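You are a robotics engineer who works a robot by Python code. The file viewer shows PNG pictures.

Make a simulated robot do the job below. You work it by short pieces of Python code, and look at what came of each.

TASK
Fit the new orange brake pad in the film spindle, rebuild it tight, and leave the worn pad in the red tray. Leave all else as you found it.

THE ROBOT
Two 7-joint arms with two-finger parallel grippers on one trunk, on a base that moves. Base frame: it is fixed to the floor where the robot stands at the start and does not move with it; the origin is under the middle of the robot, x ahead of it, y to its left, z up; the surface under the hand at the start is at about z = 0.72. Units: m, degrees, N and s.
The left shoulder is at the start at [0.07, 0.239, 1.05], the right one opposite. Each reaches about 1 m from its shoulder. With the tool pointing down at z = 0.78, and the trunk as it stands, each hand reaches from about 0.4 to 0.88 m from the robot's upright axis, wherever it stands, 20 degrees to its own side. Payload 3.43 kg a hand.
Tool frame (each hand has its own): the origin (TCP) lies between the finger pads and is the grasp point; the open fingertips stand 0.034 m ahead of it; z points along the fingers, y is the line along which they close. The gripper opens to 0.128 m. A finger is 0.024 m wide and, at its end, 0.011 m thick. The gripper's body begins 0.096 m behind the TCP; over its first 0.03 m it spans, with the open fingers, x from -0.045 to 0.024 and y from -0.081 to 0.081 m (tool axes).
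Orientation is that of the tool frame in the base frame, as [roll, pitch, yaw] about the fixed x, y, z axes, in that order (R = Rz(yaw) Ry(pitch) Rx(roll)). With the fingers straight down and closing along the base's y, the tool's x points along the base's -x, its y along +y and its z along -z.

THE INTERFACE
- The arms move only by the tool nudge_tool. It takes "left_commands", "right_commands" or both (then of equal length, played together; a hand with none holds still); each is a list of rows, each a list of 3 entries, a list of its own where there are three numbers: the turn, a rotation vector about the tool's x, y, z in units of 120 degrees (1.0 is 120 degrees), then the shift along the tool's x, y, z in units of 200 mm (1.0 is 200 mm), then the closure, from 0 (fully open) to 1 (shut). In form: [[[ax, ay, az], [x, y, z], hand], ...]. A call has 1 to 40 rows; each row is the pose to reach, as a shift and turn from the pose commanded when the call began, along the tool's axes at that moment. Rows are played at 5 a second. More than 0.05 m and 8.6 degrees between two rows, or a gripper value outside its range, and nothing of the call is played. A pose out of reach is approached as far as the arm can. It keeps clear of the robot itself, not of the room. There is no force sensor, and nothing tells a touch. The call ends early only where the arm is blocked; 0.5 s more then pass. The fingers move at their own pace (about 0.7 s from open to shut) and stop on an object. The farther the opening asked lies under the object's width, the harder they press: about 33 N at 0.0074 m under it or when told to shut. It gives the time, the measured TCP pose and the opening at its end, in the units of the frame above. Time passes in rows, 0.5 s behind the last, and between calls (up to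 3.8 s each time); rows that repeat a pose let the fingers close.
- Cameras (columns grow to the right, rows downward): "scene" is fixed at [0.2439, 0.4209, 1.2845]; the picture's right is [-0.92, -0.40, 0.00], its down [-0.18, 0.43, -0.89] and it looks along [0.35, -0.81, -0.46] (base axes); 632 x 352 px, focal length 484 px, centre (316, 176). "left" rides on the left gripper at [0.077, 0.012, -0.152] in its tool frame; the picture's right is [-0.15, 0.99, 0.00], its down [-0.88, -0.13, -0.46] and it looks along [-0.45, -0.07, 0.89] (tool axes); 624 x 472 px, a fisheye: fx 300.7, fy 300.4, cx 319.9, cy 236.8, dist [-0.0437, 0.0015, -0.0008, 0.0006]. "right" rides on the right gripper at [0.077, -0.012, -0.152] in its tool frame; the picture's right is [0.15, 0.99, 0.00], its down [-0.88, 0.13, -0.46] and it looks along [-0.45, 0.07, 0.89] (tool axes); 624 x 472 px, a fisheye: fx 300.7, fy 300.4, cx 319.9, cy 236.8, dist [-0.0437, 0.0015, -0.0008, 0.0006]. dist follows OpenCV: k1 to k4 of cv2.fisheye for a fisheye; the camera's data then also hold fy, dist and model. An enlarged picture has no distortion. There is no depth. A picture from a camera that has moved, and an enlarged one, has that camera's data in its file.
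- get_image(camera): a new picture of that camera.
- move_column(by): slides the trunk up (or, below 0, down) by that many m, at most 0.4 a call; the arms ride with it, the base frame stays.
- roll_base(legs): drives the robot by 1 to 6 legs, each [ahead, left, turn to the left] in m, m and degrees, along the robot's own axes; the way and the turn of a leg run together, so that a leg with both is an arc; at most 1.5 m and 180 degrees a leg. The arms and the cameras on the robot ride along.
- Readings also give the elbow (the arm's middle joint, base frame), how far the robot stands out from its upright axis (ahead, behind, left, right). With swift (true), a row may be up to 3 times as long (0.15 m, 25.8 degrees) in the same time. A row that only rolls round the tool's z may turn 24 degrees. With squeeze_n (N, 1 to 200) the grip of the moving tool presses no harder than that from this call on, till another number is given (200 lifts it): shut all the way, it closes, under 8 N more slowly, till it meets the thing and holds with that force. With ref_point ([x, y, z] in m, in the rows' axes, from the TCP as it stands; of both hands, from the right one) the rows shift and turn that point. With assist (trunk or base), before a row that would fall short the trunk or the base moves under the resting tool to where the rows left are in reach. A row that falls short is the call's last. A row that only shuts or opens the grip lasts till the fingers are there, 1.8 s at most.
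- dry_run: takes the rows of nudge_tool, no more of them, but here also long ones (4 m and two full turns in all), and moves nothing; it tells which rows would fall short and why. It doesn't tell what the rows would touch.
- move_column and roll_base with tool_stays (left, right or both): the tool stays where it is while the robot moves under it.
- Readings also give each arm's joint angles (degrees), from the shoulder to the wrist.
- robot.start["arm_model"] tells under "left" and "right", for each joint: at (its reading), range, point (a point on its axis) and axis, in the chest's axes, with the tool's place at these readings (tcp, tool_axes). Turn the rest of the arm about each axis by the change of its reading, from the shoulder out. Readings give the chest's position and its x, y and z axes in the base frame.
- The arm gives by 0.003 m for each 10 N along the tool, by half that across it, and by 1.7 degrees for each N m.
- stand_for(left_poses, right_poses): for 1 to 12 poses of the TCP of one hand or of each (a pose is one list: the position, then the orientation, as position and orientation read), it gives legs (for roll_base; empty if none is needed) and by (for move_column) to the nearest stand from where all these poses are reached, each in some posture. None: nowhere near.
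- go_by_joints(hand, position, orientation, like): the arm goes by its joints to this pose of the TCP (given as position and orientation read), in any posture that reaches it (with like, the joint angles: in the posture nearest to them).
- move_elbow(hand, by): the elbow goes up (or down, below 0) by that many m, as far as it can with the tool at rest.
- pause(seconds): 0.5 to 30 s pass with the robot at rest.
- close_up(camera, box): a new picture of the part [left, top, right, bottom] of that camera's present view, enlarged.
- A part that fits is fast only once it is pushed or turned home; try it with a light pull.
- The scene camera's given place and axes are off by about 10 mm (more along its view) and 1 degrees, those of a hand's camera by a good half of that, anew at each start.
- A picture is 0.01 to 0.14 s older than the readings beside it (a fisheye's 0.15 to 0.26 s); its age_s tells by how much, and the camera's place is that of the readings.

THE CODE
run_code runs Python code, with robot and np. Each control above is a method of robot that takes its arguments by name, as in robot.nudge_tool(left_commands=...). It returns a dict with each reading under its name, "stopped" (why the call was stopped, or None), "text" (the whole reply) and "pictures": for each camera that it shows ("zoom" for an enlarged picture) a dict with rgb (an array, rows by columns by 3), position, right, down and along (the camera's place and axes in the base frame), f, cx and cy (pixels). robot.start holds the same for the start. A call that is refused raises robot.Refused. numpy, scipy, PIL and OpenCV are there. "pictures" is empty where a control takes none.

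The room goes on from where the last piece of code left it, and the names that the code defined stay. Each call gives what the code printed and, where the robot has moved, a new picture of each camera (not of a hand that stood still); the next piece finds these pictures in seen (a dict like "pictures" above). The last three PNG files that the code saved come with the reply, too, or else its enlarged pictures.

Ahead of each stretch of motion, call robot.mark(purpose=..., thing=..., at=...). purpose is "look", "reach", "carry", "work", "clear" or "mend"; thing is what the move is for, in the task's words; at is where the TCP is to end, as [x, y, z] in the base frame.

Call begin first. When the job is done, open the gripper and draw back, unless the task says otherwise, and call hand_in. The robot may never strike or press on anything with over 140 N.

Request:
begin()

```text
The code runs in /workdir/runs/start0.
time_s: 0.0
left_position: [0.6038, 0.0323, 0.9875]
left_orientation: [179.9, 0.0, -179.9]
left_grip_width: 0.1279
left_joint angles: [92.4, 14.8, -65.3, 89.3, 92.1, -115.3, 75.5]
left_elbow: [0.4927, 0.3173, 1.0839]
right_position: [0.3563, -0.3839, 0.8891]
right_orientation: [-180.0, 0.0, -180.0]
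right_grip_width: 0.1279
right_joint angles: [49.1, 72.1, -24.6, 141.6, -76.7, 115.0, -114.4]
right_elbow: [0.2, -0.6412, 0.9777]
trunk travel left (down, up): [-0.53, 0.41]
robot x, y, heading: [-0.0033, 0.0015, 0.2]
stands out: [0.652, 0.299, 0.398, 0.727]
chest position: [0.0032, -0.0012, 1.0496]
chest axes: [[1.0, 0.0, -0.0035], [0.0, 1.0, 0.0014], [0.0035, -0.0014, 1.0]]
at 0 s; pictures: scene, right, left
```

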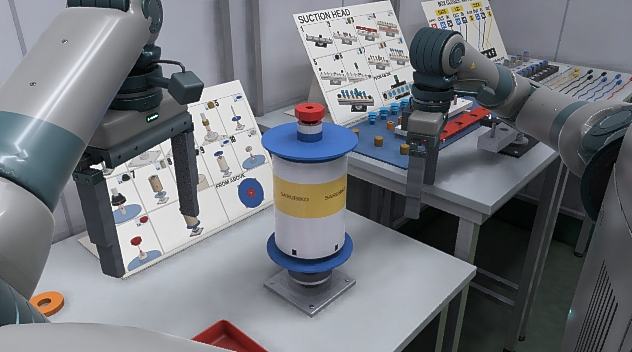

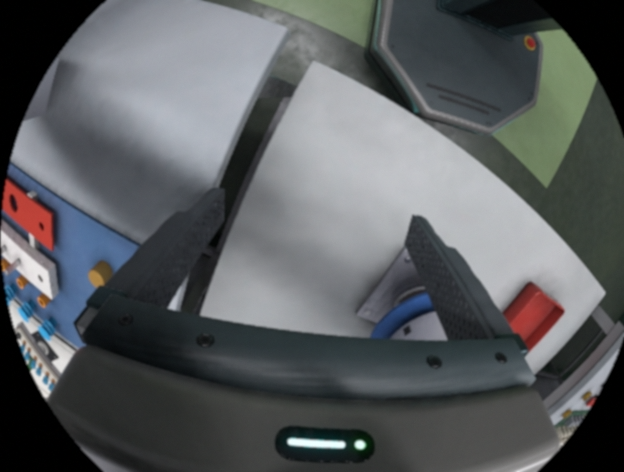

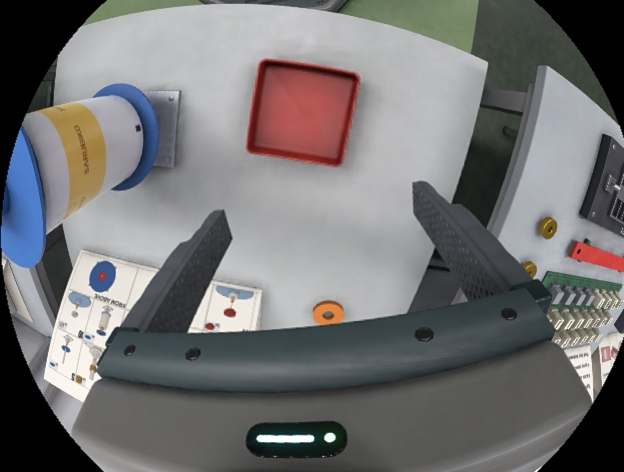

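```python
from PIL import Image
import os
def save(p,name):
    Image.fromarray(p['rgb']).save(name)
print(robot.start.keys())
print(robot.start['arm_model'])
r=robot.close_up(camera='scene',box=[90,70,290,290]); save(r['pictures']['zoom'],'a.png'); print(r['text'])
r=robot.close_up(camera='scene',box=[230,90,400,330]); save(r['pictures']['zoom'],'b.png')
r=robot.close_up(camera='left',box=[30,240,280,430]); save(r['pictures']['zoom'],'c.png')
for k,v in robot.start['pictures'].items():
    print(k,{a:b for a,b in v.items() if a!='rgb'})
```

```text
dict_keys(['stopped', 'text', 'time_s', 'left_position', 'left_orientation', 'left_grip_width', 'left_joint angles', 'left_elbow', 'right_position', 'right_orientation', 'right_grip_width', 'right_joint angles', 'right_elbow', 'trunk travel left (down, up)', 'robot x, y, heading', 'stands out', 'chest position', 'chest axes', 'pictures', 'arm_model'])
{'left': {'at': [92.42, 14.82, -65.33, 89.28, 92.08, -115.25, 75.46], 'range': [[-66.0, 170.0], [-23.0, 147.0], [-147.0, 147.0], [2.0, 144.0], [-164.0, 164.0], [-115.0, 115.0], [-172.0, 172.0]], 'point': [[0.0663, 0.1647, 0.0004], [0.0663, 0.2409, 0.0003], [0.1904, 0.2738, 0.0059], [0.487, 0.3219, 0.033], [0.5427, 0.2364, 0.0805], [0.5943, 0.0362, 0.1787], [0.5946, 0.0361, 0.1238]], 'axis': [[0.0, -1.0, 0.0014], [-0.0457, 0.0014, 0.999], [-0.9657, -0.2559, -0.0438], [0.1482, -0.4047, -0.9024], [-0.2253, 0.8746, -0.4292], [-0.9677, -0.2521, -0.0056], [-0.0061, 0.0015, 1.0]], 'slides': [False, False, False, False, False, False, False], 'tcp': [0.5957, 0.0358, -0.0572], 'tool_axes': [[-1.0, -0.001, -0.0061], [-0.001, 1.0, -0.0015], [0.0061, -0.0015, -1.0]]}, 'right': {'at': [49.13, 72.08, -24.62, 141.62, -76.73, 115.03, -114.39], 'range': [[-66.0, 170.0], [-23.0, 147.0], [-147.0,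 147.0], [2.0, 144.0], [-164.0, 164.0], [-115.0, 115.0], [-172.0, 172.0]], 'point': [[0.0663, -0.1618, 0.0008], [0.0663, -0.238, 0.0009], [0.0963, -0.3603, -0.0247], [0.1954, -0.6415, -0.0703], [0.263, -0.5685, -0.0177], [0.3481, -0.3795, 0.0793], [0.3484, -0.3796, 0.0243]], 'axis': [[0.0, -1.0, 0.0014], [-0.6517, -0.001, -0.7585], [0.2334, -0.9518, -0.1992], [-0.3847, -0.2785, 0.88], [0.3715, 0.8261, 0.4238], [-0.9107, 0.4129, -0.0066], [0.0063, -0.002, -1.0]], 'slides': [False, False, False, False, False, False, False], 'tcp': [0.3495, -0.3799, -0.1567], 'tool_axes': [[-1.0, 0.0001, -0.0063], [0.0001, 1.0, -0.002], [0.0063, -0.002, -1.0]]}}
1.60 times; it has an f, cx and cy of its own
scene {'position': array([0.2439, 0.4209, 1.2845]), 'right': array([-0.9182, -0.3962,  0.    ]), 'down': array([-0.1837,  0.4258, -0.886 ]), 'along': array([ 0.351 , -0.8135, -0.4637]), 'f': 483.6, 'cx': 316.0, 'cy': 176.0, 'age_s': 0.036}
right {'position': array([ 0.2796, -0.3944,  1.0407]), 'right': array([-0.1458,  0.9893,  0.0011]), 'down': array([0.8809, 0.1293, 0.4555]), 'along': array([ 0.4505,  0.0675, -0.8903]), 'f': 300.7, 'cx': 319.9, 'cy': 236.8, 'fy': 300.4, 'dist': array([-0.0437,  0.0015, -0.0008,  0.0006]), 'model': 'fisheye', 'age_s': 0.179}
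left {'position': array([0.5238, 0.0445, 1.1397]), 'right': array([ 0.1444,  0.9896, -0.    ]), 'down': array([ 0.8814, -0.1287,  0.4547]), 'along': array([ 0.4499, -0.0657, -0.8907]), 'f': 300.7, 'cx': 319.9, 'cy': 236.8, 'fy': 300.4, 'dist': array([-0.0437,  0.0015, -0.0008,  0.0006]), 'model': 'fisheye', 'age_s': 0.192}
at 0 s; pictures: a.png, b.png, c.png
```

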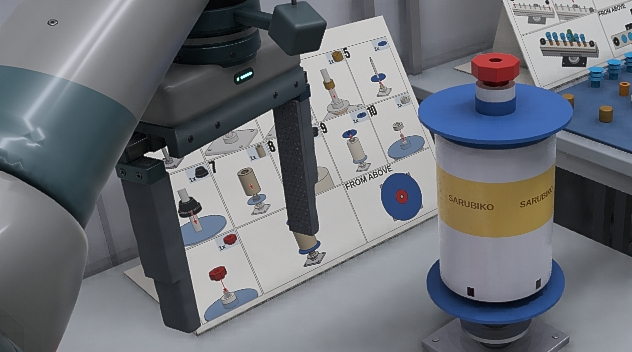

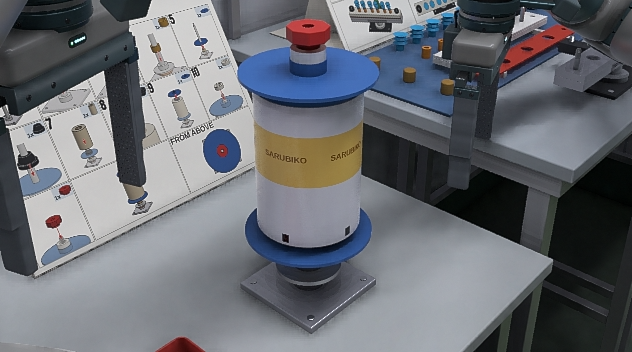

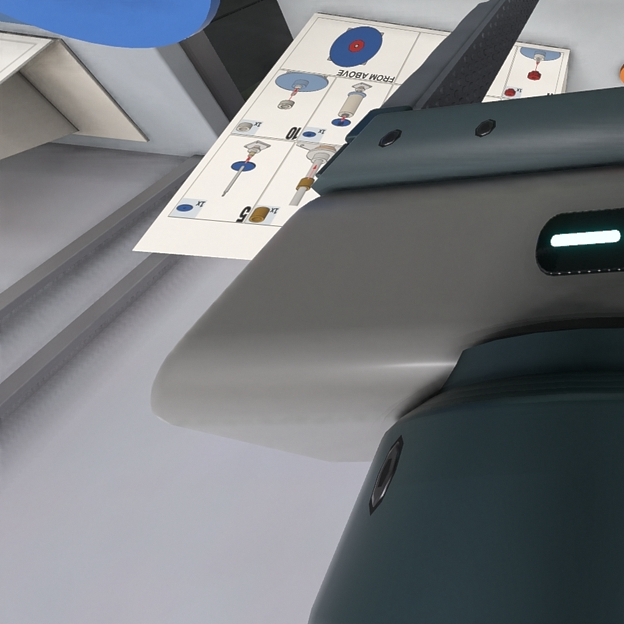

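```python
r=robot.close_up(camera='scene',box=[175,80,280,170]); save(r['pictures']['zoom'],'a.png'); print(r['text'])
r=robot.close_up(camera='scene',box=[100,135,205,220]); save(r['pictures']['zoom'],'b.png')
r=robot.close_up(camera='scene',box=[110,190,280,280]); save(r['pictures']['zoom'],'c.png')
```

```text
3.91 times; it has an f, cx and cy of its own
at 0 s; pictures: a.png, b.png, c.png
```

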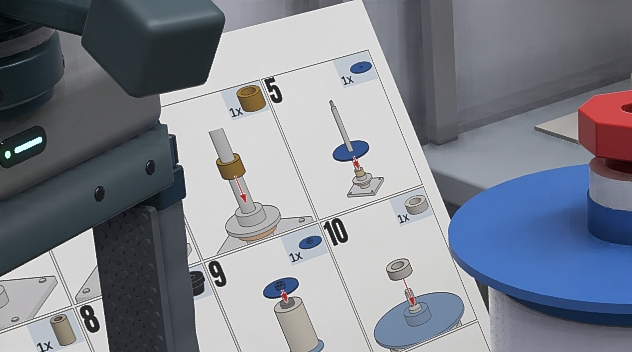

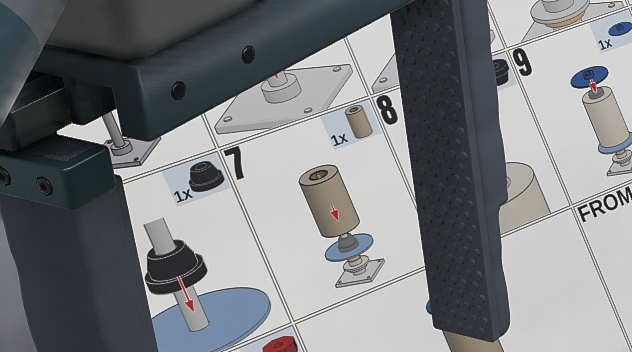

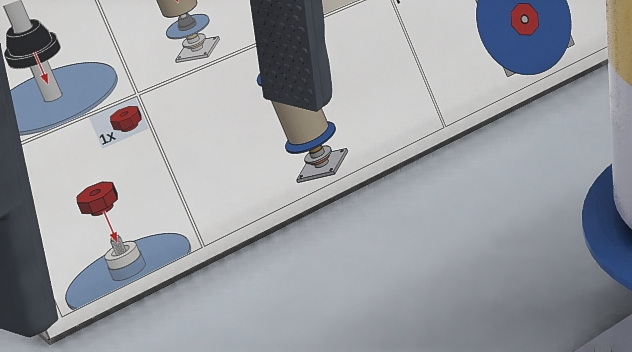

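```python
r=robot.close_up(camera='scene',box=[255,95,370,165]); save(r['pictures']['zoom'],'a.png'); print(r['text'])
r=robot.close_up(camera='scene',box=[250,230,380,320]); save(r['pictures']['zoom'],'b.png')
r=robot.close_up(camera='left',box=[0,60,200,280]); save(r['pictures']['zoom'],'c.png')
```

```text
5.03 times; it has an f, cx and cy of its own
at 0 s; pictures: a.png, b.png, c.png
```

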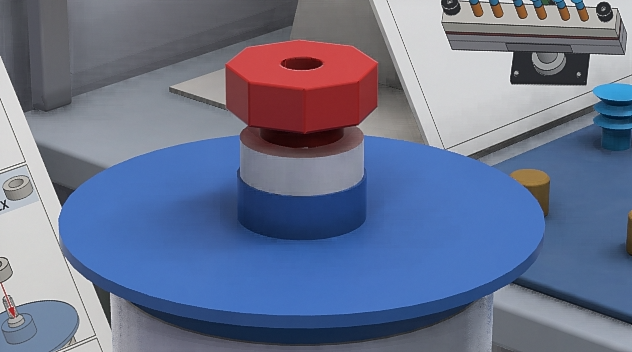

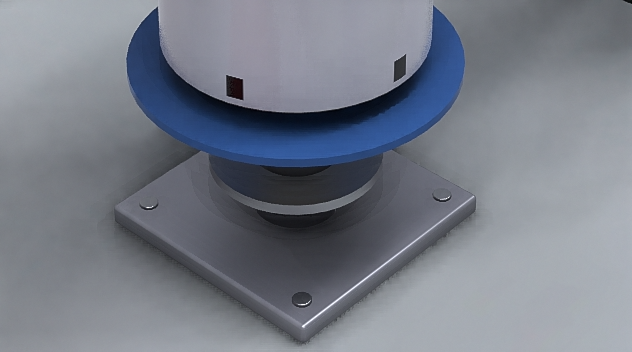

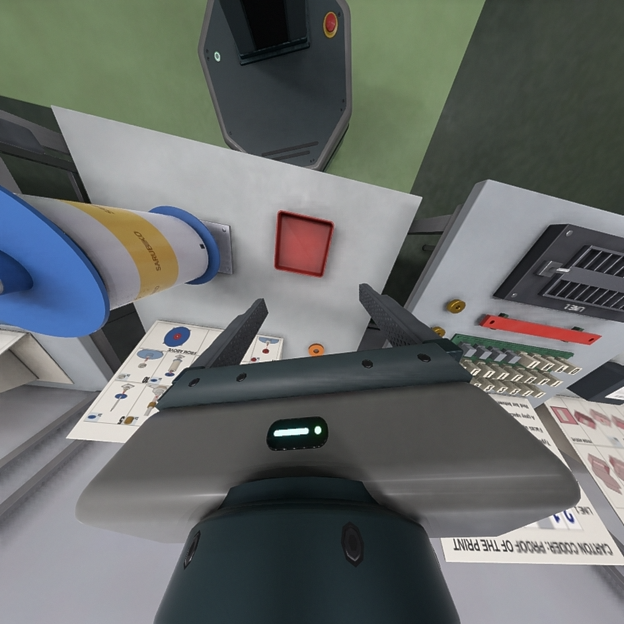

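```python
import cv2
from scipy.spatial.transform import Rotation as Rot
np.set_printoptions(precision=4,suppress=True,linewidth=160)
def ray(p,u,v):
    if p.get('model')=='fisheye':
        K=np.array([[p['f'],0,p['cx']],[0,p['fy'],p['cy']],[0,0,1.]])
        x=(u-p['cx'])/p['f']; y=(v-p['cy'])/p['fy']; td=np.hypot(x,y); th=td; k=p['dist']
        for i in range(20):
            th=td/(1+k[0]*th**2+k[1]*th**4+k[2]*th**6+k[3]*th**8)
        s=np.sin(th)/max(td,1e-9)
        d=x*s*p['right']+y*s*p['down']+np.cos(th)*p['along']
    else:
        d=(u-p['cx'])/p['f']*p['right']+(v-p['cy'])/p.get('fy',p['f'])*p['down']+p['along']
    return np.array(p['position']),d/np.linalg.norm(d)
def proj(p,X):
    X=np.atleast_2d(X)-p['position']
    x=X@p['right'];y=X@p['down'];z=X@p['along']
    if p.get('model')=='fisheye':
        r=np.hypot(x,y);th=np.arctan2(r,z);k=p['dist']
        td=th*(1+k[0]*th**2+k[1]*th**4+k[2]*th**6+k[3]*th**8)
        return np.c_[p['cx']+p['f']*td*x/r,p['cy']+p['fy']*td*y/r]
    return np.c_[p['cx']+p['f']*x/z,p['cy']+p.get('fy',p['f'])*y/z]
def onz(p,u,v,z):
    o,d=ray(p,u,v); return o+d*(z-o[2])/d[2]
def tri(*obs):
    A=np.zeros((3,3));b=np.zeros(3);R=[ray(*o) for o in obs]
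    for o,d in R:
        M=np.eye(3)-np.outer(d,d);A+=M;b+=M@o
    X=np.linalg.solve(A,b)
    return X,[float(np.linalg.norm(np.cross(X-o,d))) for o,d in R]
S0=robot.start['pictures']['scene'];L0=robot.start['pictures']['left'];R0=robot.start['pictures']['right']
def zoom(cam,box,name=None):
    p=robot.close_up(camera=cam,box=box)['pictures']['zoom']
    if name: save(p,name)
    return p
print('pad',tri((S0,46,301),(L0,328,313)))
print('tray corner',tri((S0,224,320),(L0,247,153)))
for nm,uv in dict(plL=(264,283),plF=(311,315),plR=(355,280),corner=(476,267)).items(): print(nm,onz(S0,*uv,0.72))
for uv in [(487,62),(410,315),(57,80),(328,313),(304,112),(260,59),(361,72),(345,166),(247,153),(180,91),(175,168),(81,250),(262,290)]: print(uv,onz(L0,*uv,0.72))
for uv in [(315,62),(604,294),(205,315),(356,315),(405,248)]: print(uv,onz(R0,*uv,0.72))
zl1=zoom('left',[80,70,200,200],'a.png')
zl2=zoom('left',[295,285,365,335],'b.png')
zr1=zoom('right',[340,230,480,350],'c.png')
```

```text
pad (array([0.9362, 0.0049, 0.6861]), [0.00895866125794295, 0.0089586612579429])
tray corner (array([ 0.5965, -0.0598,  0.7245]), [0.014131687448007116, 0.014131687448007324])
plL [ 0.5939 -0.1581  0.72  ]
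plF [ 0.4857 -0.119   0.72  ]
plR [ 0.4488 -0.2296  0.72  ]
corner [ 0.2552 -0.3532  0.72  ]
(487, 62) [0.4778 0.3071 0.72  ]
(410, 315) [0.93   0.1621 0.72  ]
(57, 80) [ 0.332  -0.4328  0.72  ]
(328, 313) [0.895  0.0055 0.72  ]
(304, 112) [0.5426 0.0197 0.72  ]
(260, 59) [ 0.4542 -0.0279  0.72  ]
(361, 72) [0.4952 0.105  0.72  ]
(345, 166) [0.6285 0.0655 0.72  ]
(247, 153) [ 0.5867 -0.0706  0.72  ]
(180, 91) [ 0.4684 -0.1548  0.72  ]
(175, 168) [ 0.584  -0.1924  0.72  ]
(81, 250) [ 0.6927 -0.5049  0.72  ]
(262, 290) [ 0.8259 -0.1034  0.72  ]
(315, 62) [ 0.2427 -0.4045  0.72  ]
(604, 294) [0.4944 0.3113 0.72  ]
(205, 315) [ 0.6001 -0.524   0.72  ]
(356, 315) [ 0.5591 -0.3005  0.72  ]
(405, 248) [ 0.442  -0.2616  0.72  ]
at 0 s; pictures: a.png, b.png, c.png
```

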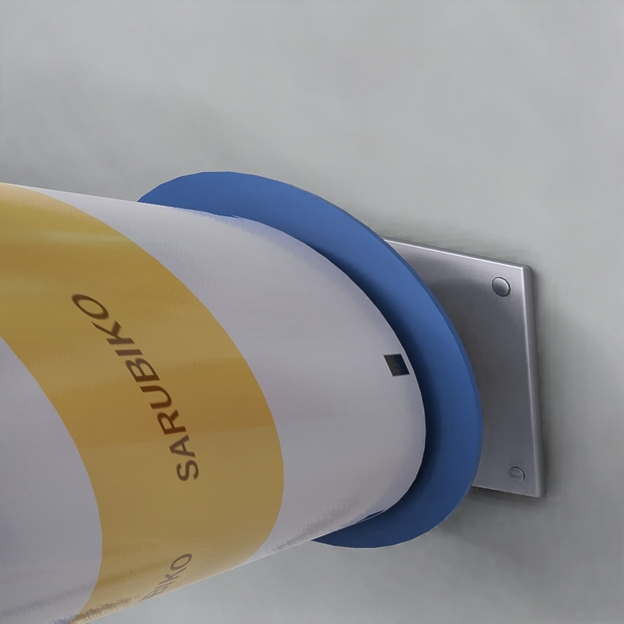

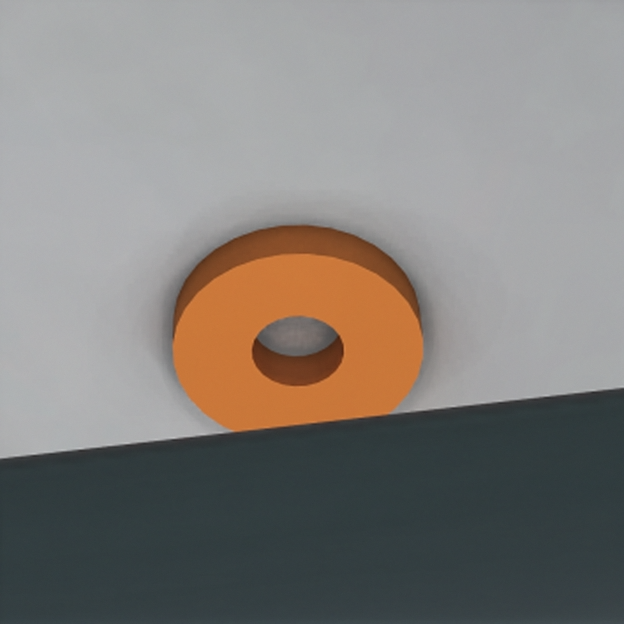

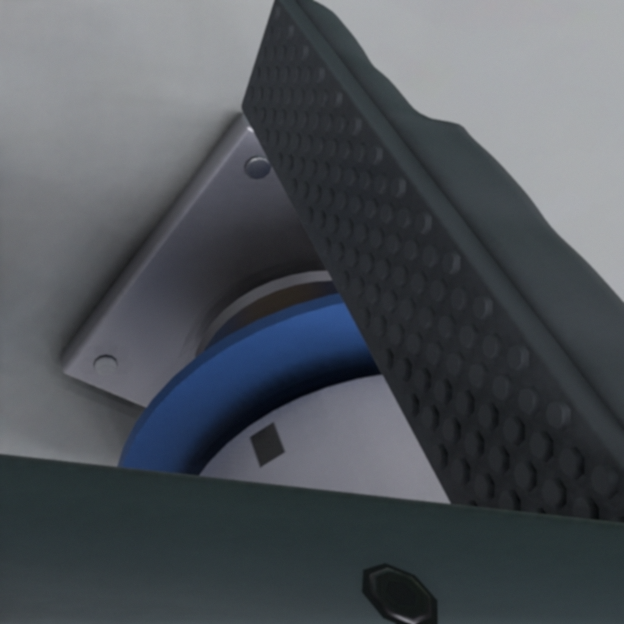

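```python
for c in ['left','right']:
    r=robot.get_image(camera=c); print(r.keys()); print(r['text']); print({a:b for a,b in r['pictures'][c].items() if a!='rgb'})
print({a:b for a,b in zl1.items() if a!='rgb'})
zs1=zoom('scene',[250,230,380,320],'a.png')
zl3=zoom('left',[190,170,470,330],'b.png')
zr2=zoom('right',[150,150,470,330],'c.png')
print(tri((S0,476,267),(R0,315,62)))
print(tri((zs1,303,299),(zl1,501,286)),tri((zs1,149,203),(zl1,517,473)),tri((zs1,441,194),(zr1,258,166)))
```

```text
dict_keys(['stopped', 'text', 'taken', 'pictures'])
taken
{'position': array([0.5238, 0.0445, 1.1397]), 'right': array([ 0.1444,  0.9896, -0.    ]), 'down': array([ 0.8814, -0.1287,  0.4547]), 'along': array([ 0.4499, -0.0657, -0.8907]), 'f': 300.7, 'cx': 319.9, 'cy': 236.8, 'fy': 300.4, 'dist': array([-0.0437,  0.0015, -0.0008,  0.0006]), 'model': 'fisheye', 'age_s': 0.192}
dict_keys(['stopped', 'text', 'taken', 'pictures'])
taken
{'position': array([ 0.2796, -0.3944,  1.0407]), 'right': array([-0.1458,  0.9893,  0.0011]), 'down': array([0.8809, 0.1293, 0.4555]), 'along': array([ 0.4505,  0.0675, -0.8903]), 'f': 300.7, 'cx': 319.9, 'cy': 236.8, 'fy': 300.4, 'dist': array([-0.0437,  0.0015, -0.0008,  0.0006]), 'model': 'fisheye', 'age_s': 0.179}
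{'position': array([0.5238, 0.0445, 1.1397]), 'right': array([ 0.1444,  0.9896, -0.    ]), 'down': array([ 0.8814, -0.1287,  0.4547]), 'along': array([ 0.4499, -0.0657, -0.8907]), 'f': 694.3, 'cx': 920.4, 'cy': 677.8, 'age_s': 0.192}
(array([ 0.2473, -0.4048,  0.684 ]), [0.008759055918915794, 0.008759055918915841])
(array([ 0.4855, -0.1557,  0.7207]), [0.01710457750371643, 0.01710457750371651]) (array([ 0.578 , -0.1905,  0.7141]), [0.017051536344571416, 0.01705153634457134]) (array([ 0.4686, -0.2445,  0.7027]), [0.0003420793559009976, 0.00034207935590091097])
at 0 s; pictures: a.png, b.png, c.png
```

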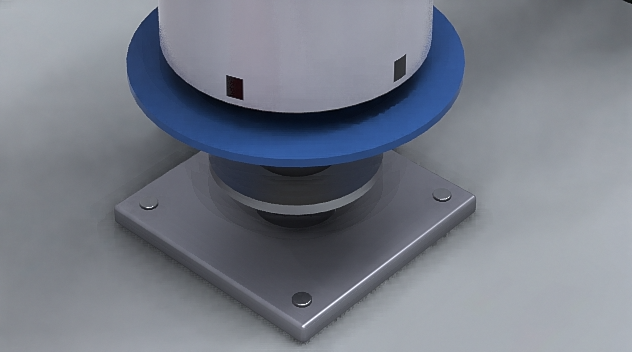

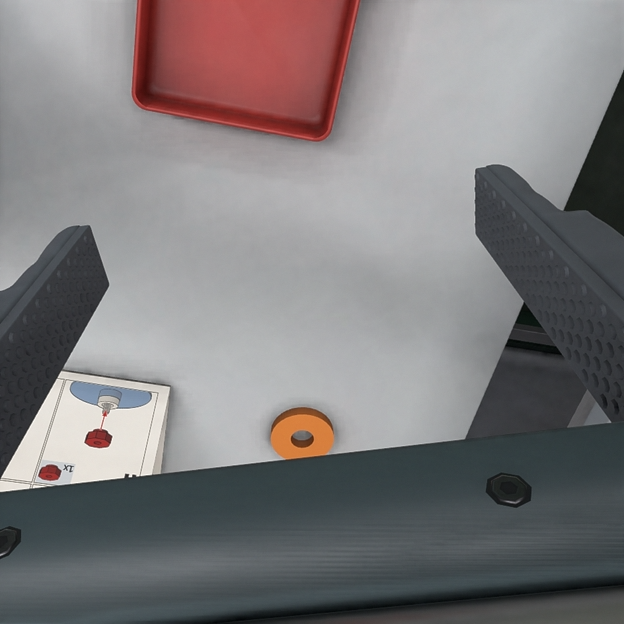

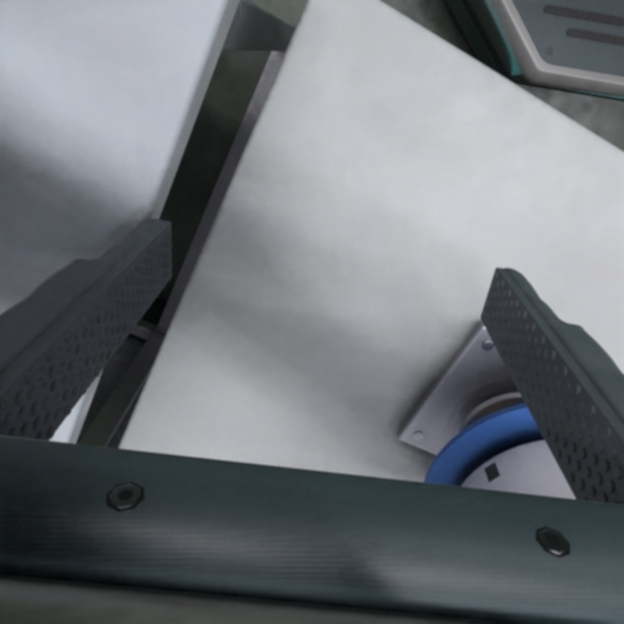

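```python
def nominal(side):
    s=1 if side=='left' else -1
    return np.array([0.077,0.012*s,-0.152])
def camtool(side):
    # nominal camera axes in the tool frame
    p=L0 if side=='left' else R0
    al=np.array([-0.4503,-0.0665*(1 if side=='left' else -1),0.8905]);al/=np.linalg.norm(al)
    ri=np.array([-0.146*(1 if side=='left' else -1),0.9893,0.]);ri-=al*(ri@al);ri/=np.linalg.norm(ri)
    return np.c_[ri,np.cross(al,ri),al]
for side,P,Z in (('left',L0,zl3),('right',R0,zr2)):
    Rc=np.c_[P['right'],P['down'],P['along']]
    Rt=Rc@camtool(side).T; t=P['position']-Rt@nominal(side)
    print(side,t,Rot.from_matrix(Rt).as_euler('xyz',degrees=True))
    pts=np.array([[sx*0.012,sy*0.064,0.034] for sy in(-1,1) for sx in (1,-1)])
    print(proj(Z,pts@Rt.T+t))
za=zoom('left',[195,195,255,255],'a.png')
zb=zoom('left',[395,165,455,235],'b.png')
zc=zoom('left',[90,270,560,472],'c.png')
```

```text
left [0.6007 0.0326 0.9877] [ 179.9934   -0.0306 -179.9085]
[[ 91.8791 228.9393]
 [111.5379 290.5082]
 [471.8983 175.5493]
 [472.0792 242.5642]]
right [ 0.3566 -0.3822  0.8887] [179.9336   0.012  179.9885]
[[178.071  216.1675]
 [177.9126 272.9697]
 [500.1033 261.3892]
 [483.4385 313.5744]]
at 0 s; pictures: a.png, b.png, c.png
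```

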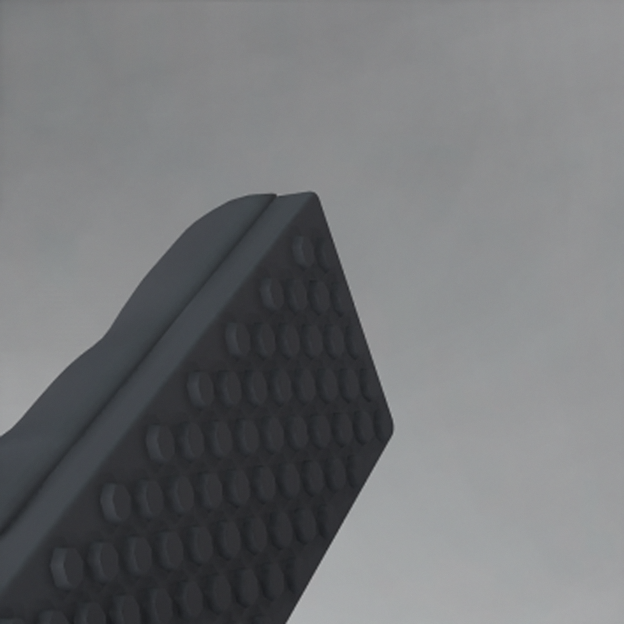

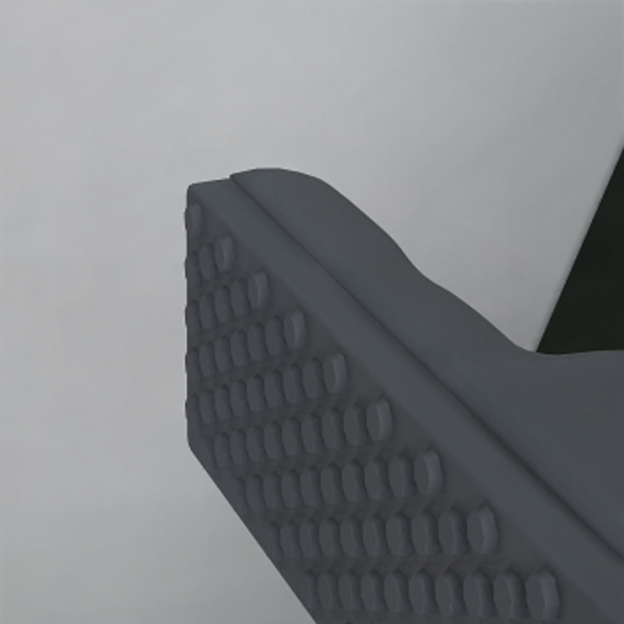

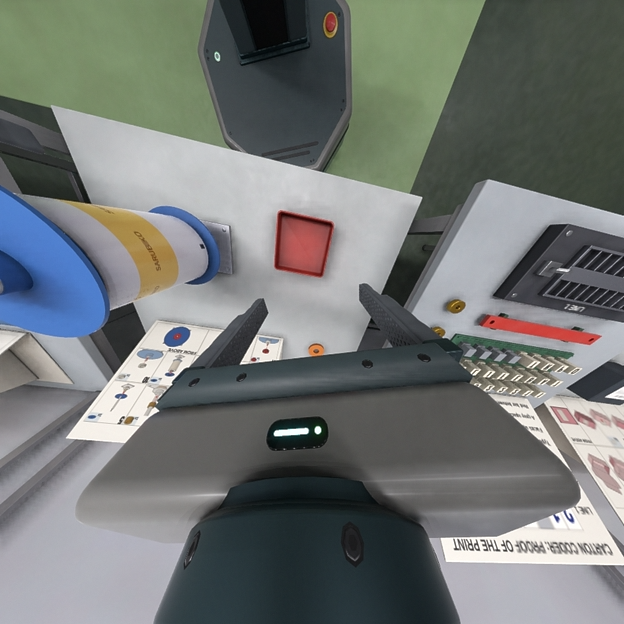

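```python
from scipy.optimize import least_squares
AM=robot.start['arm_model']
def fk(side,q,allp=False):
    m=AM[side];R=np.eye(3);t=np.zeros(3);P=[]
    for i in range(7):
        a=np.array(m['axis'][i]);a/=np.linalg.norm(a);p=np.array(m['point'][i])
        P.append(R@p+t)
        Ri=Rot.from_rotvec(a*np.radians(q[i]-m['at'][i])).as_matrix()
        t=t+R@(p-Ri@p);R=R@Ri
    T=R@np.array(m['tcp'])+t;Rt=R@np.array(m['tool_axes']).T
    return (T,Rt,np.array(P)) if allp else (T,Rt)
def ik(side,p,R,zc,q0,w=0.002):
    lo,hi=np.array(AM[side]['range']).T
    pc=np.array(p)-[0.003,0,zc]
    def f(q):
        T,Rt=fk(side,q)
        return np.r_[(T-pc)*100,Rot.from_matrix(Rt@R.T).as_rotvec()*20,w*(q-q0)]
    s=least_squares(f,np.clip(q0,lo+1,hi-1),bounds=(lo,hi))
    return s.x,np.linalg.norm(s.fun[:6])
def Rtool(az,dip,roll=0):
    # fingers point toward azimuth az, dip degrees below the horizontal; camera on top. dip=90: straight down
    R0_=Rot.from_euler('xyz',[180,0,180],degrees=True).as_matrix()
    return Rot.from_euler('z',az,degrees=True).as_matrix()@Rot.from_euler('y',-(90-dip),degrees=True).as_matrix()@R0_@Rot.from_euler('z',roll,degrees=True).as_matrix()
print(Rtool(0,30))
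# --- bundle adjustment
SHOT={}  # id -> (side, Rt, t)
def toolpose(side,P):
    Rc=np.c_[P['right'],P['down'],P['along']]
    Rt=Rot.from_matrix(Rc@camtool(side).T).as_matrix(); return P['position']-Rt@nominal(side),Rt
OBS=[];TOBS=[]
def ob(name,cam,shot,P,u,v,sig=1.0):
    o,d=ray(P,u,v)
    if cam=='scene':
        OBS.append((name,cam,shot,d,sig/P['f']+0.0003))
    else:
        t,Rt=toolpose(cam,P);SHOT.setdefault((cam,shot),(t,Rt))
        OBS.append((name,cam,shot,Rt.T@d,sig/P['f']+0.0005))
def tob(cam,P,u,v,X,sig=0.002):
    o,d=ray(P,u,v);t,Rt=toolpose(cam,P);TOBS.append((cam,Rt.T@d,np.array(X),sig))
tob('left',za,317,192,[0.012,-0.064,0.034]);tob('left',za,394,429,[-0.012,-0.064,0.034]);tob('left',zb,187,185,[0.012,0.064,0.034]);tob('left',zb,187,444,[-0.012,0.064,0.034])
zd=zoom('right',[195,175,245,235],'a.png');ze=zoom('right',[390,205,450,265],'b.png');zf=zoom('left',[30,230,190,330],'c.png')
```

```text
[[-0.5   -0.     0.866]
 [ 0.     1.     0.   ]
 [-0.866  0.    -0.5  ]]
at 0 s; pictures: a.png, b.png, c.png
```

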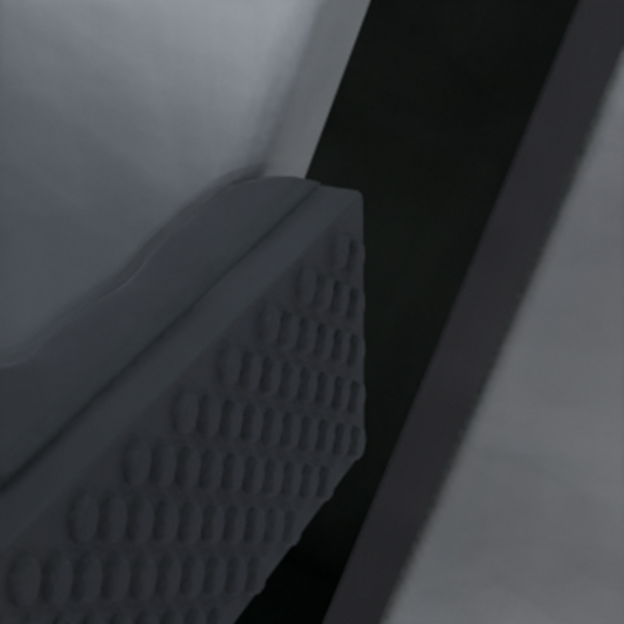

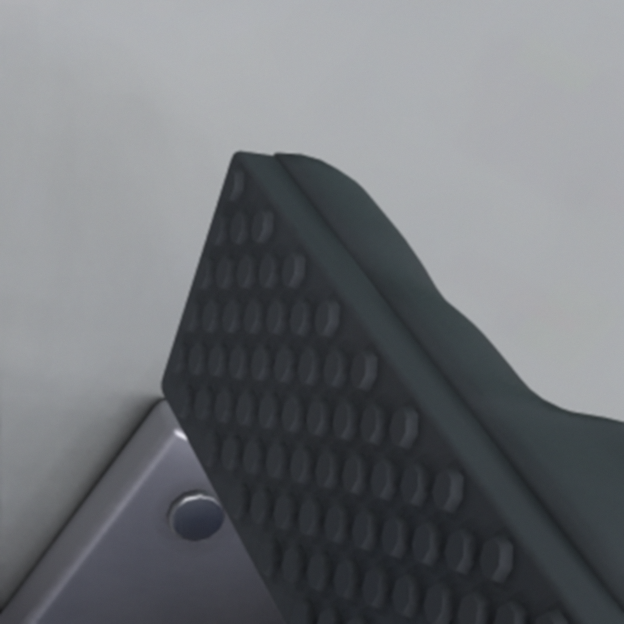

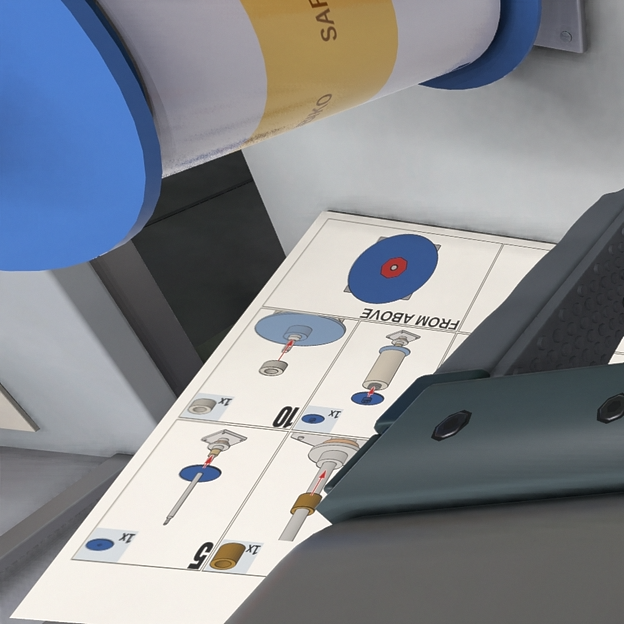

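```python
tob('right',zd,361,191,[0.012,-0.064,0.034]);tob('right',zd,365,453,[-0.012,-0.064,0.034]);tob('right',ze,235,152,[0.012,0.064,0.034]);tob('right',ze,162,387,[-0.012,0.064,0.034])
ob('B1','scene',0,zs1,302,298);ob('B2','scene',0,zs1,149,203);ob('B3','scene',0,zs1,441,193)
ob('B1','left',0,zl1,501,286);ob('B2','left',0,zl1,517,473)
ob('B3','right',0,zr1,258,166);ob('B4','right',0,zr1,106,363)
ob('pad','left',0,zl2,298,351)
z1=zoom('scene',[10,270,90,330],'a.png');z2=zoom('scene',[225,140,295,230],'b.png');z3=zoom('scene',[420,230,500,300],'c.png')
```

```text
at 0 s; pictures: a.png, b.png, c.png
```

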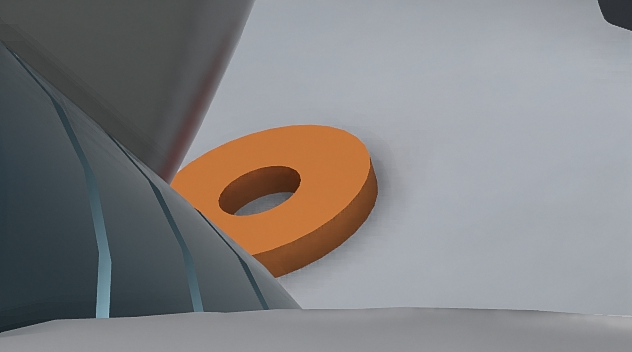

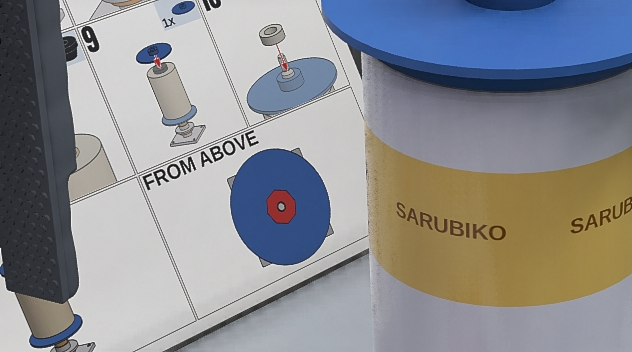

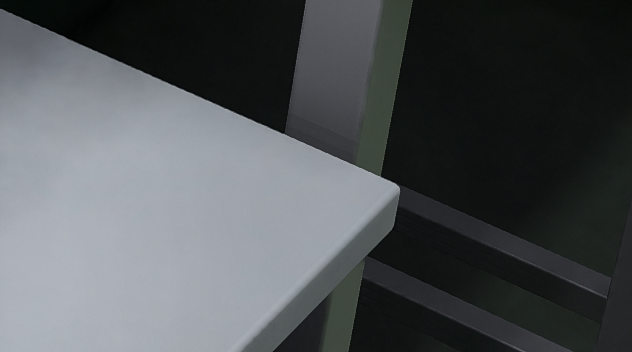

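```python
z4=zoom('right',[290,40,345,95],'a.png');z5=zoom('right',[490,260,610,380],'b.png');z6=zoom('left',[440,40,510,110],'c.png')
```

```text
at 0 s; pictures: a.png, b.png, c.png
```

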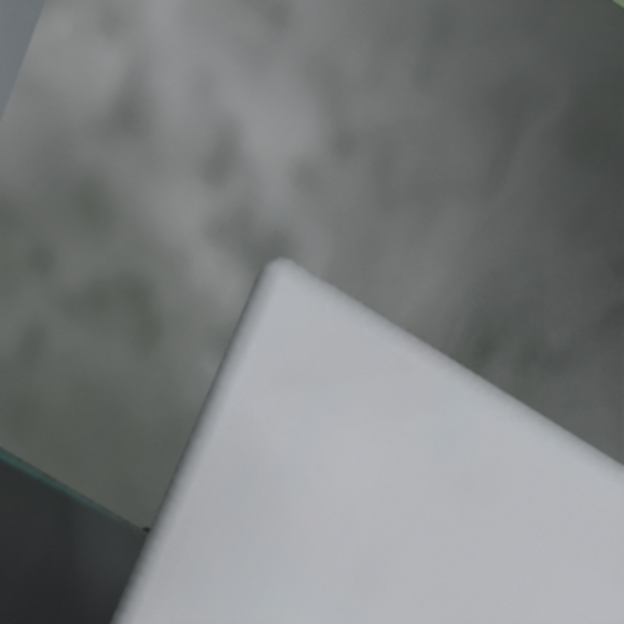

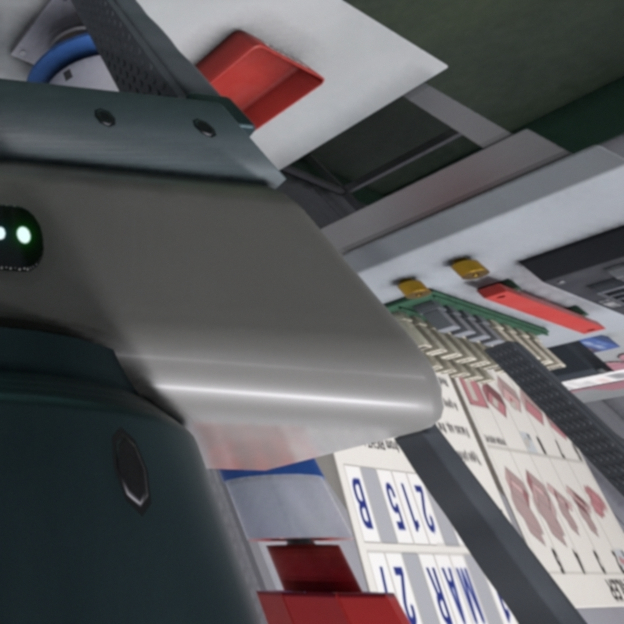

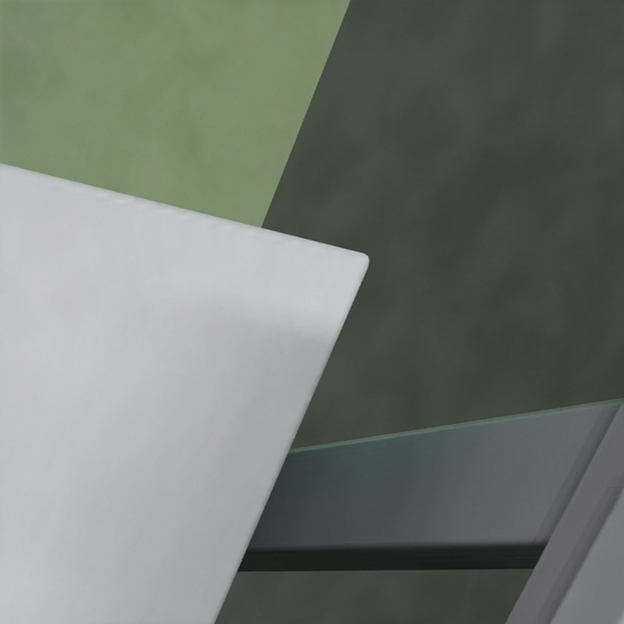

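```python
ob('pad','scene',0,z1,260,191);ob('card0','scene',0,z2,281.5,206.5);ob('card0','left',0,zf,394,267)
ob('card1','scene',0,z2,138,175);ob('card2','scene',0,z2,196,320);ob('card2','left',0,zf,502,243)
ob('T1','scene',0,z3,401,186,4);ob('T1','right',0,z4,274,254,4);ob('T2','right',0,z5,449,66,2);ob('T2','left',0,z6,371,256,3)
OBS=[o for o in OBS if o[0]!='card1']
FEAT={'B1':[.485,-.17,.72],'B2':[.57,-.2,.72],'B3':[.46,-.25,.72],'B4':[.55,-.28,.72],'pad':[.9,0,.72],'card0':[.76,-.44,.77],'card2':[.75,-.36,.72],'T1':[.245,-.4,.71],'T2':[.48,.31,.71]}
CAL={'left':np.zeros(6),'right':np.zeros(6),'scene':np.zeros(6)}
SP=np.array([0.2439,0.4209,1.2845])
def bundle(verbose=True):
    names=sorted({o[0] for o in OBS});shots=sorted(SHOT)
    def unpack(x):
        c={k:x[6*i:6*i+6] for i,k in enumerate(['left','right','scene'])}
        F={n:x[18+3*i:21+3*i] for i,n in enumerate(names)};b=18+3*len(names)
        S={s:x[b+6*i:b+6*i+6] for i,s in enumerate(shots)}
        return c,F,S
    def f(x,parts=False):
        c,F,S=unpack(x);r=[];lab=[]
        Rc={k:Rot.from_rotvec(c[k][3:]).as_matrix() for k in c}
        Rs={s:Rot.from_rotvec(S[s][3:]).as_matrix()@SHOT[s][1] for s in shots}
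        for n,cam,sh,d,sig in OBS:
            if cam=='scene': o=SP+c[cam][:3];dd=Rc[cam]@d
            else:
                Rt=Rs[(cam,sh)];t=SHOT[(cam,sh)][0]+S[(cam,sh)][:3]
                o=t+Rt@(nominal(cam)+c[cam][:3]);dd=Rt@Rc[cam]@d
            v=F[n]-o;e=(v/np.linalg.norm(v)-dd);r.append(e/sig);lab.append((n,cam,sh,round(float(np.linalg.norm(e)*np.linalg.norm(v)*1000),1)))
        for cam,d,X,sig in TOBS:
            v=X-(nominal(cam)+c[cam][:3]);e=(v/np.linalg.norm(v)-Rc[cam]@d);r.append(e/sig);lab.append(('tip',cam,0,round(float(np.linalg.norm(e)*np.linalg.norm(v)*1000),1)))
        if parts: return lab
        for k in c: r.append(c[k]/(np.r_[[0.012]*3,[0.015]*3] if k=='scene' else np.r_[[0.005]*3,[0.009]*3]))
        for s in shots: r.append(S[s]/np.r_[[0.001]*3,[0.0015]*3])
        B=[F['B%d'%i] for i in (1,2,3,4)]
        r.append(np.array([B[1][2]-B[0][2],B[2][2]-B[0][2],B[3][2]-B[0][2]])/0.0002)
        e1=B[1]-B[0];e2=B[2]-B[0]
        r.append((B[0]+e1+e2-B[3])/0.0003);r.append(np.array([e1[1]-e2[0],-e1[0]-e2[1]])/0.0003)
        r.append(np.array([F['T1'][2]-F['T2'][2],B[0][2]-F['T1'][2]-0.011,F['pad'][2]-F['T1'][2]-0.011])/np.array([0.001,0.003,0.002]))
        for g in EXTRA: r.append(np.atleast_1d(g(F)))
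        return np.concatenate(r)
    x0=np.r_[CAL['left'],CAL['right'],CAL['scene'],np.concatenate([FEAT.get(n,[.5,-.2,.8]) for n in names]),np.zeros(6*len(shots))]
    s=least_squares(f,x0,x_scale=0.001,loss='soft_l1',f_scale=2)
    c,F,S=unpack(s.x);CAL.update(c);FEAT.update(F)
    sd=np.sqrt(np.diag(np.linalg.inv(s.jac.T@s.jac)));cs,Fs,_=unpack(sd)
    if verbose:
        print('cost',s.cost)
        for k in c: print(k,c[k][:3]*1000,np.degrees(c[k][3:]),'sd',cs[k][:3]*1000)
        for n in names: print(n,F[n],'sd',Fs[n]*1000)
        print([l for l in f(s.x,True) if l[3]>0.6])
        print('plate centre',np.mean([F['B%d'%i] for i in (1,2,3,4)],0))
    return S
EXTRA=[]
bundle()
def fix(cam,P):
    Q=dict(P);c=CAL[cam];Rc=Rot.from_rotvec(c[3:]).as_matrix()
    if cam=='scene':
        Q['position']=SP+c[:3];M=Rc
    else:
        t,Rt=toolpose(cam,P);Q['position']=t+Rt@(nominal(cam)+c[:3]);M=Rt@Rc@Rt.T
    for k in('right','down','along'):Q[k]=M@P[k]
    return Q
AX=np.mean([FEAT['B%d'%i] for i in (1,2,3,4)],0)[:2]
def axz(P,u,v,ax=None):
    ax=AX if ax is None else ax
    o,d=ray(P,u,v);s=((ax-o[:2])@d[:2])/(d[:2]@d[:2]);X=o+s*d
    n=np.array([d[1],-d[0]]);n/=np.linalg.norm(n)
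    return round(X[2],4),round(float((X[:2]-ax)@n),4)
zt=zoom('scene',[255,95,370,165]);Q=fix('scene',zt)
for nm,uv in dict(nuttop=(301,64),nutL=(226,70),nutR=(378,72),nutLb=(226,101),spL=(240,143),spR=(364,143),hubL=(237,174),hubR=(367,175),hubLb=(238,212),flL=(59,222),flR=(545,222)).items(): print(nm,axz(Q,*uv))
Q=fix('scene',zs1)
for nm,uv in dict(flL=(127,62),flR=(465,62),rollL=(159,30),rollR=(433,30),discL=(210,155),discR=(383,155)).items(): print(nm,axz(Q,*uv))
```

```text
cost 8.045032095813658
left [-1.4697 -0.4117  2.2302] [-0.0363 -0.4684  0.2044] sd [1.4195 1.4672 0.8456]
right [1.156  1.9187 2.2202] [0.0234 0.1242 0.0004] sd [1.3092 1.4077 0.8628]
scene [-12.9585 -10.3507   5.7669] [-0.9729 -0.1022 -0.3424] sd [5.7062 5.8556 6.5728]
B1 [ 0.4805 -0.1655  0.7294] sd [1.8455 1.5066 2.6044]
B2 [ 0.5707 -0.1964  0.7294] sd [2.1569 1.5583 2.609 ]
B3 [ 0.4496 -0.2557  0.7294] sd [1.6546 1.3942 2.6057]
B4 [ 0.5398 -0.2867  0.7294] sd [2.0126 1.4677 2.6063]
T1 [ 0.2385 -0.4049  0.7179] sd [1.7354 1.4862 3.265 ]
T2 [0.4847 0.3091 0.718 ] sd [2.6106 4.437  3.4099]
card0 [ 0.743  -0.4241  0.7596] sd [ 7.4779 13.4872  9.9187]
card2 [ 0.7503 -0.3395  0.729 ] sd [6.2218 9.182  8.1938]
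pad [0.8996 0.0047 0.7291] sd [5.5724 2.2052 3.5008]
[('card2', 'left', 0, 1.0), ('T1', 'scene', 0, 1.4), ('T2', 'right', 0, 2.9)]
plate centre [ 0.5102 -0.2261  0.7294]
nuttop (np.float64(1.0555), -0.0002)
nutL (np.float64(1.0539), -0.0226)
nutR (np.float64(1.0533), 0.0229)
nutLb (np.float64(1.0442), -0.0227)
spL (np.float64(1.0307), -0.0187)
spR (np.float64(1.0307), 0.0189)
hubL (np.float64(1.0207), -0.0197)
hubR (np.float64(1.0204), 0.0199)
hubLb (np.float64(1.0082), -0.0196)
flL (np.float64(1.0079), -0.0743)
flR (np.float64(1.008), 0.0746)
flL (np.float64(0.8109), -0.0742)
flR (np.float64(0.8105), 0.0748)
rollL (np.float64(0.8257), -0.0597)
rollR (np.float64(0.8254), 0.0603)
discL (np.float64(0.7558), -0.0389)
discR (np.float64(0.7555), 0.0398)
at 0 s; pictures: 031_zoom.png
```

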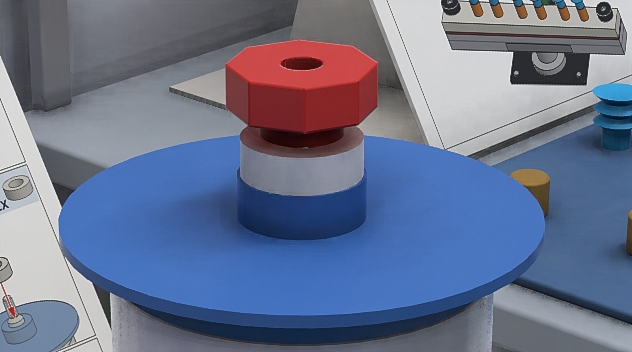

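```python
q0=np.array(robot.start['right_joint angles'])
T1=FEAT['T1'][:2];vv=FEAT['T2'][:2]-T1;print(np.linalg.norm(vv));vv/=np.linalg.norm(vv);uu=np.array([vv[1],-vv[0]])
def tb(u,v): return T1+u*uu+v*vv
print(uu,vv,(AX-T1)@uu,(AX-T1)@vv)
for zc in (1.25,1.35,1.42):
    print('zc',zc)
    q=q0
    for nm,p in [('above',[*AX,1.14]),('nut',[*AX,1.07]),('rollhigh',[*AX,1.22]),('rollplace',[*tb(.29,.09),.88]),('fl',[*tb(.1,.09),.76]),('nutp',[*tb(.05,.25),.755])]:
        q,e=ik('right',p,Rtool(0,90),zc,q);print(nm,np.round(p,3),q.round(0),round(e,3),(fk('right',q,True)[2][3]+[0,0,zc]).round(2))
```

```text
0.7551855476895384
[ 0.9454 -0.326 ] [0.326  0.9454] 0.19852792394848742 0.2575841116048369
zc 1.25
above [ 0.51  -0.226  1.14 ] [  83.   43.  -60.  118.  -82.  115. -105.] 0.001 [ 0.4  -0.51  1.23]
nut [ 0.51  -0.226  1.07 ] [  76.   45.  -63.  120.  -89.  110. -107.] 0.0 [ 0.39 -0.52  1.19]
rollhigh [ 0.51  -0.226  1.22 ] [  97.   43.  -65.  112.  -73.  115. -106.] 0.0 [ 0.4  -0.51  1.31]
rollplace [ 0.542 -0.414  0.88 ] [  67.   64.  -81.  105. -102.   81. -139.] 0.001 [ 0.27 -0.61  1.17]
fl [ 0.362 -0.352  0.76 ] [  48.   68.  -89.  128. -127.   71. -115.] 0.001 [ 0.21 -0.62  1.13]
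nutp [ 0.367 -0.185  0.755] [  48.   45.  -89.  129. -131.   86.  -95.] 0.001 [ 0.31 -0.52  1.03]
zc 1.35
above [ 0.51  -0.226  1.14 ] [  67.   42.  -54.  121.  -96.  115. -108.] 0.001 [ 0.38 -0.51  1.24]
nut [ 0.51  -0.226  1.07 ] [  60.   43.  -58.  121. -104.  109. -111.] 0.0 [ 0.36 -0.51  1.2 ]
rollhigh [ 0.51  -0.226  1.22 ] [  80.   43.  -59.  119.  -84.  115. -105.] 0.0 [ 0.4  -0.51  1.31]
rollplace [ 0.542 -0.414  0.88 ] [  52.   59.  -73.   98. -111.   76. -142.] 0.001 [ 0.27 -0.59  1.21]
fl [ 0.362 -0.352  0.76 ] [  31.   61.  -79.  115. -134.   66. -120.] 0.001 [ 0.19 -0.6   1.15]
nutp [ 0.367 -0.185  0.755] [  32.   41.  -80.  115. -141.   82. -106.] 0.001 [ 0.26 -0.5   1.06]
zc 1.42
above [ 0.51  -0.226  1.14 ] [  55.   41.  -50.  121. -106.  115. -113.] 0.001 [ 0.36 -0.5   1.24]
nut [ 0.51  -0.226  1.07 ] [  49.   41.  -54.  118. -114.  108. -117.] 0.0 [ 0.33 -0.5   1.21]
rollhigh [ 0.51  -0.226  1.22 ] [  68.   43.  -55.  121.  -94.  115. -108.] 0.001 [ 0.38 -0.51  1.32]
rollplace [ 0.542 -0.414  0.88 ] [  42.   54.  -67.   90. -117.   73. -146.] 0.001 [ 0.26 -0.57  1.23]
fl [ 0.362 -0.352  0.76 ] [  21.   55.  -71.  104. -138.   62. -126.] 0.001 [ 0.17 -0.57  1.17]
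nutp [ 0.367 -0.185  0.755] [  23.   37.  -74.  104. -147.   77. -114.] 0.0 [ 0.22 -0.47  1.09]
at 0 s; pictures: none, as the robot has not moved
```

```python
from scipy.spatial.transform import Slerp
CMD={'left':[np.array([0.6020,0.0325,0.9876]),Rtool(0,90),0.0],'right':[np.array([0.3564,-0.3830,0.8889]),Rtool(0,90),0.0]}
LAST={}
def report(r,sides=('left','right')):
    LAST.update(r)
    if r.get('stopped'): print('STOPPED',r['stopped']);print(r['text'])
    for s in sides:
        p=np.array(r[s+'_position']);R=Rot.from_euler('xyz',r[s+'_orientation'],degrees=True).as_matrix()
        msg=f"{s} pos {p} d(mm) {((p-CMD[s][0])*1000).round(1)} drot {np.degrees(Rot.from_matrix(R@CMD[s][1].T).as_rotvec()).round(2)} w {r[s+'_grip_width']} q {r[s+'_joint angles']}"
        if s in r.get('pictures',{}):
            t,Rt=toolpose(s,r['pictures'][s]);msg+=f" cam-d {((t-CMD[s][0])*1000).round(1)}"
        print(msg)
    print('t',r['time_s'],'chest',r['chest position'],'base',r['robot x, y, heading'])
def clo(w): return float(np.clip(1-w/0.128,0,1))
def torows(side,poses):
    p0,R0_,_=CMD[side]
    return [[(np.degrees(Rot.from_matrix(R0_.T@R).as_rotvec())/120).tolist(),((R0_.T@(p-p0))/0.2).tolist(),float(g)] for p,R,g in poses]
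robot.mark(purpose='reach',thing='red nut on the film spindle',at=[0.51,-0.226,1.07])
r=robot.move_column(by=0.32)
for s in CMD: CMD[s][0]=CMD[s][0]+[0,0,0.32]
report(r);print(r['text'])
```

```text
left pos [0.6022 0.0332 1.3072] d(mm) [ 0.2  0.7 -0.4] drot [0.2 0.1 0.1] w 0.1279 q [92.3, 14.9, -65.4, 89.6, 92.1, -115.3, 75.7]
right pos [ 0.3551 -0.3826  1.2072] d(mm) [-1.3  0.4 -1.7] drot [ 0.1  0.1 -0. ] w 0.1279 q [48.8, 72.1, -24.5, 141.8, -76.8, 114.9, -114.3]
t 4.7 chest [0.0046, -0.0015, 1.3703] base [-0.0033, 0.0015, 0.2]
time_s: 4.7
left_position: [0.6022, 0.0332, 1.3072]
left_orientation: [179.8, -0.1, -179.9]
left_grip_width: 0.1279
left_joint angles: [92.3, 14.9, -65.4, 89.6, 92.1, -115.3, 75.7]
left_elbow: [0.4891, 0.3207, 1.4016]
right_position: [0.3551, -0.3826, 1.2072]
right_orientation: [179.9, -0.1, -180.0]
right_grip_width: 0.1279
right_joint angles: [48.8, 72.1, -24.5, 141.8, -76.8, 114.9, -114.3]
right_elbow: [0.1975, -0.6437, 1.2959]
trunk travel left (down, up): [-0.85, 0.09]
robot x, y, heading: [-0.0033, 0.0015, 0.2]
stands out: [0.651, 0.299, 0.398, 0.727]
chest position: [0.0046, -0.0015, 1.3703]
chest axes: [[1.0, 0.0, -0.0034], [0.0, 1.0, 0.0015], [0.0034, -0.0015, 1.0]]
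at 5 s; pictures: scene, right, left
```

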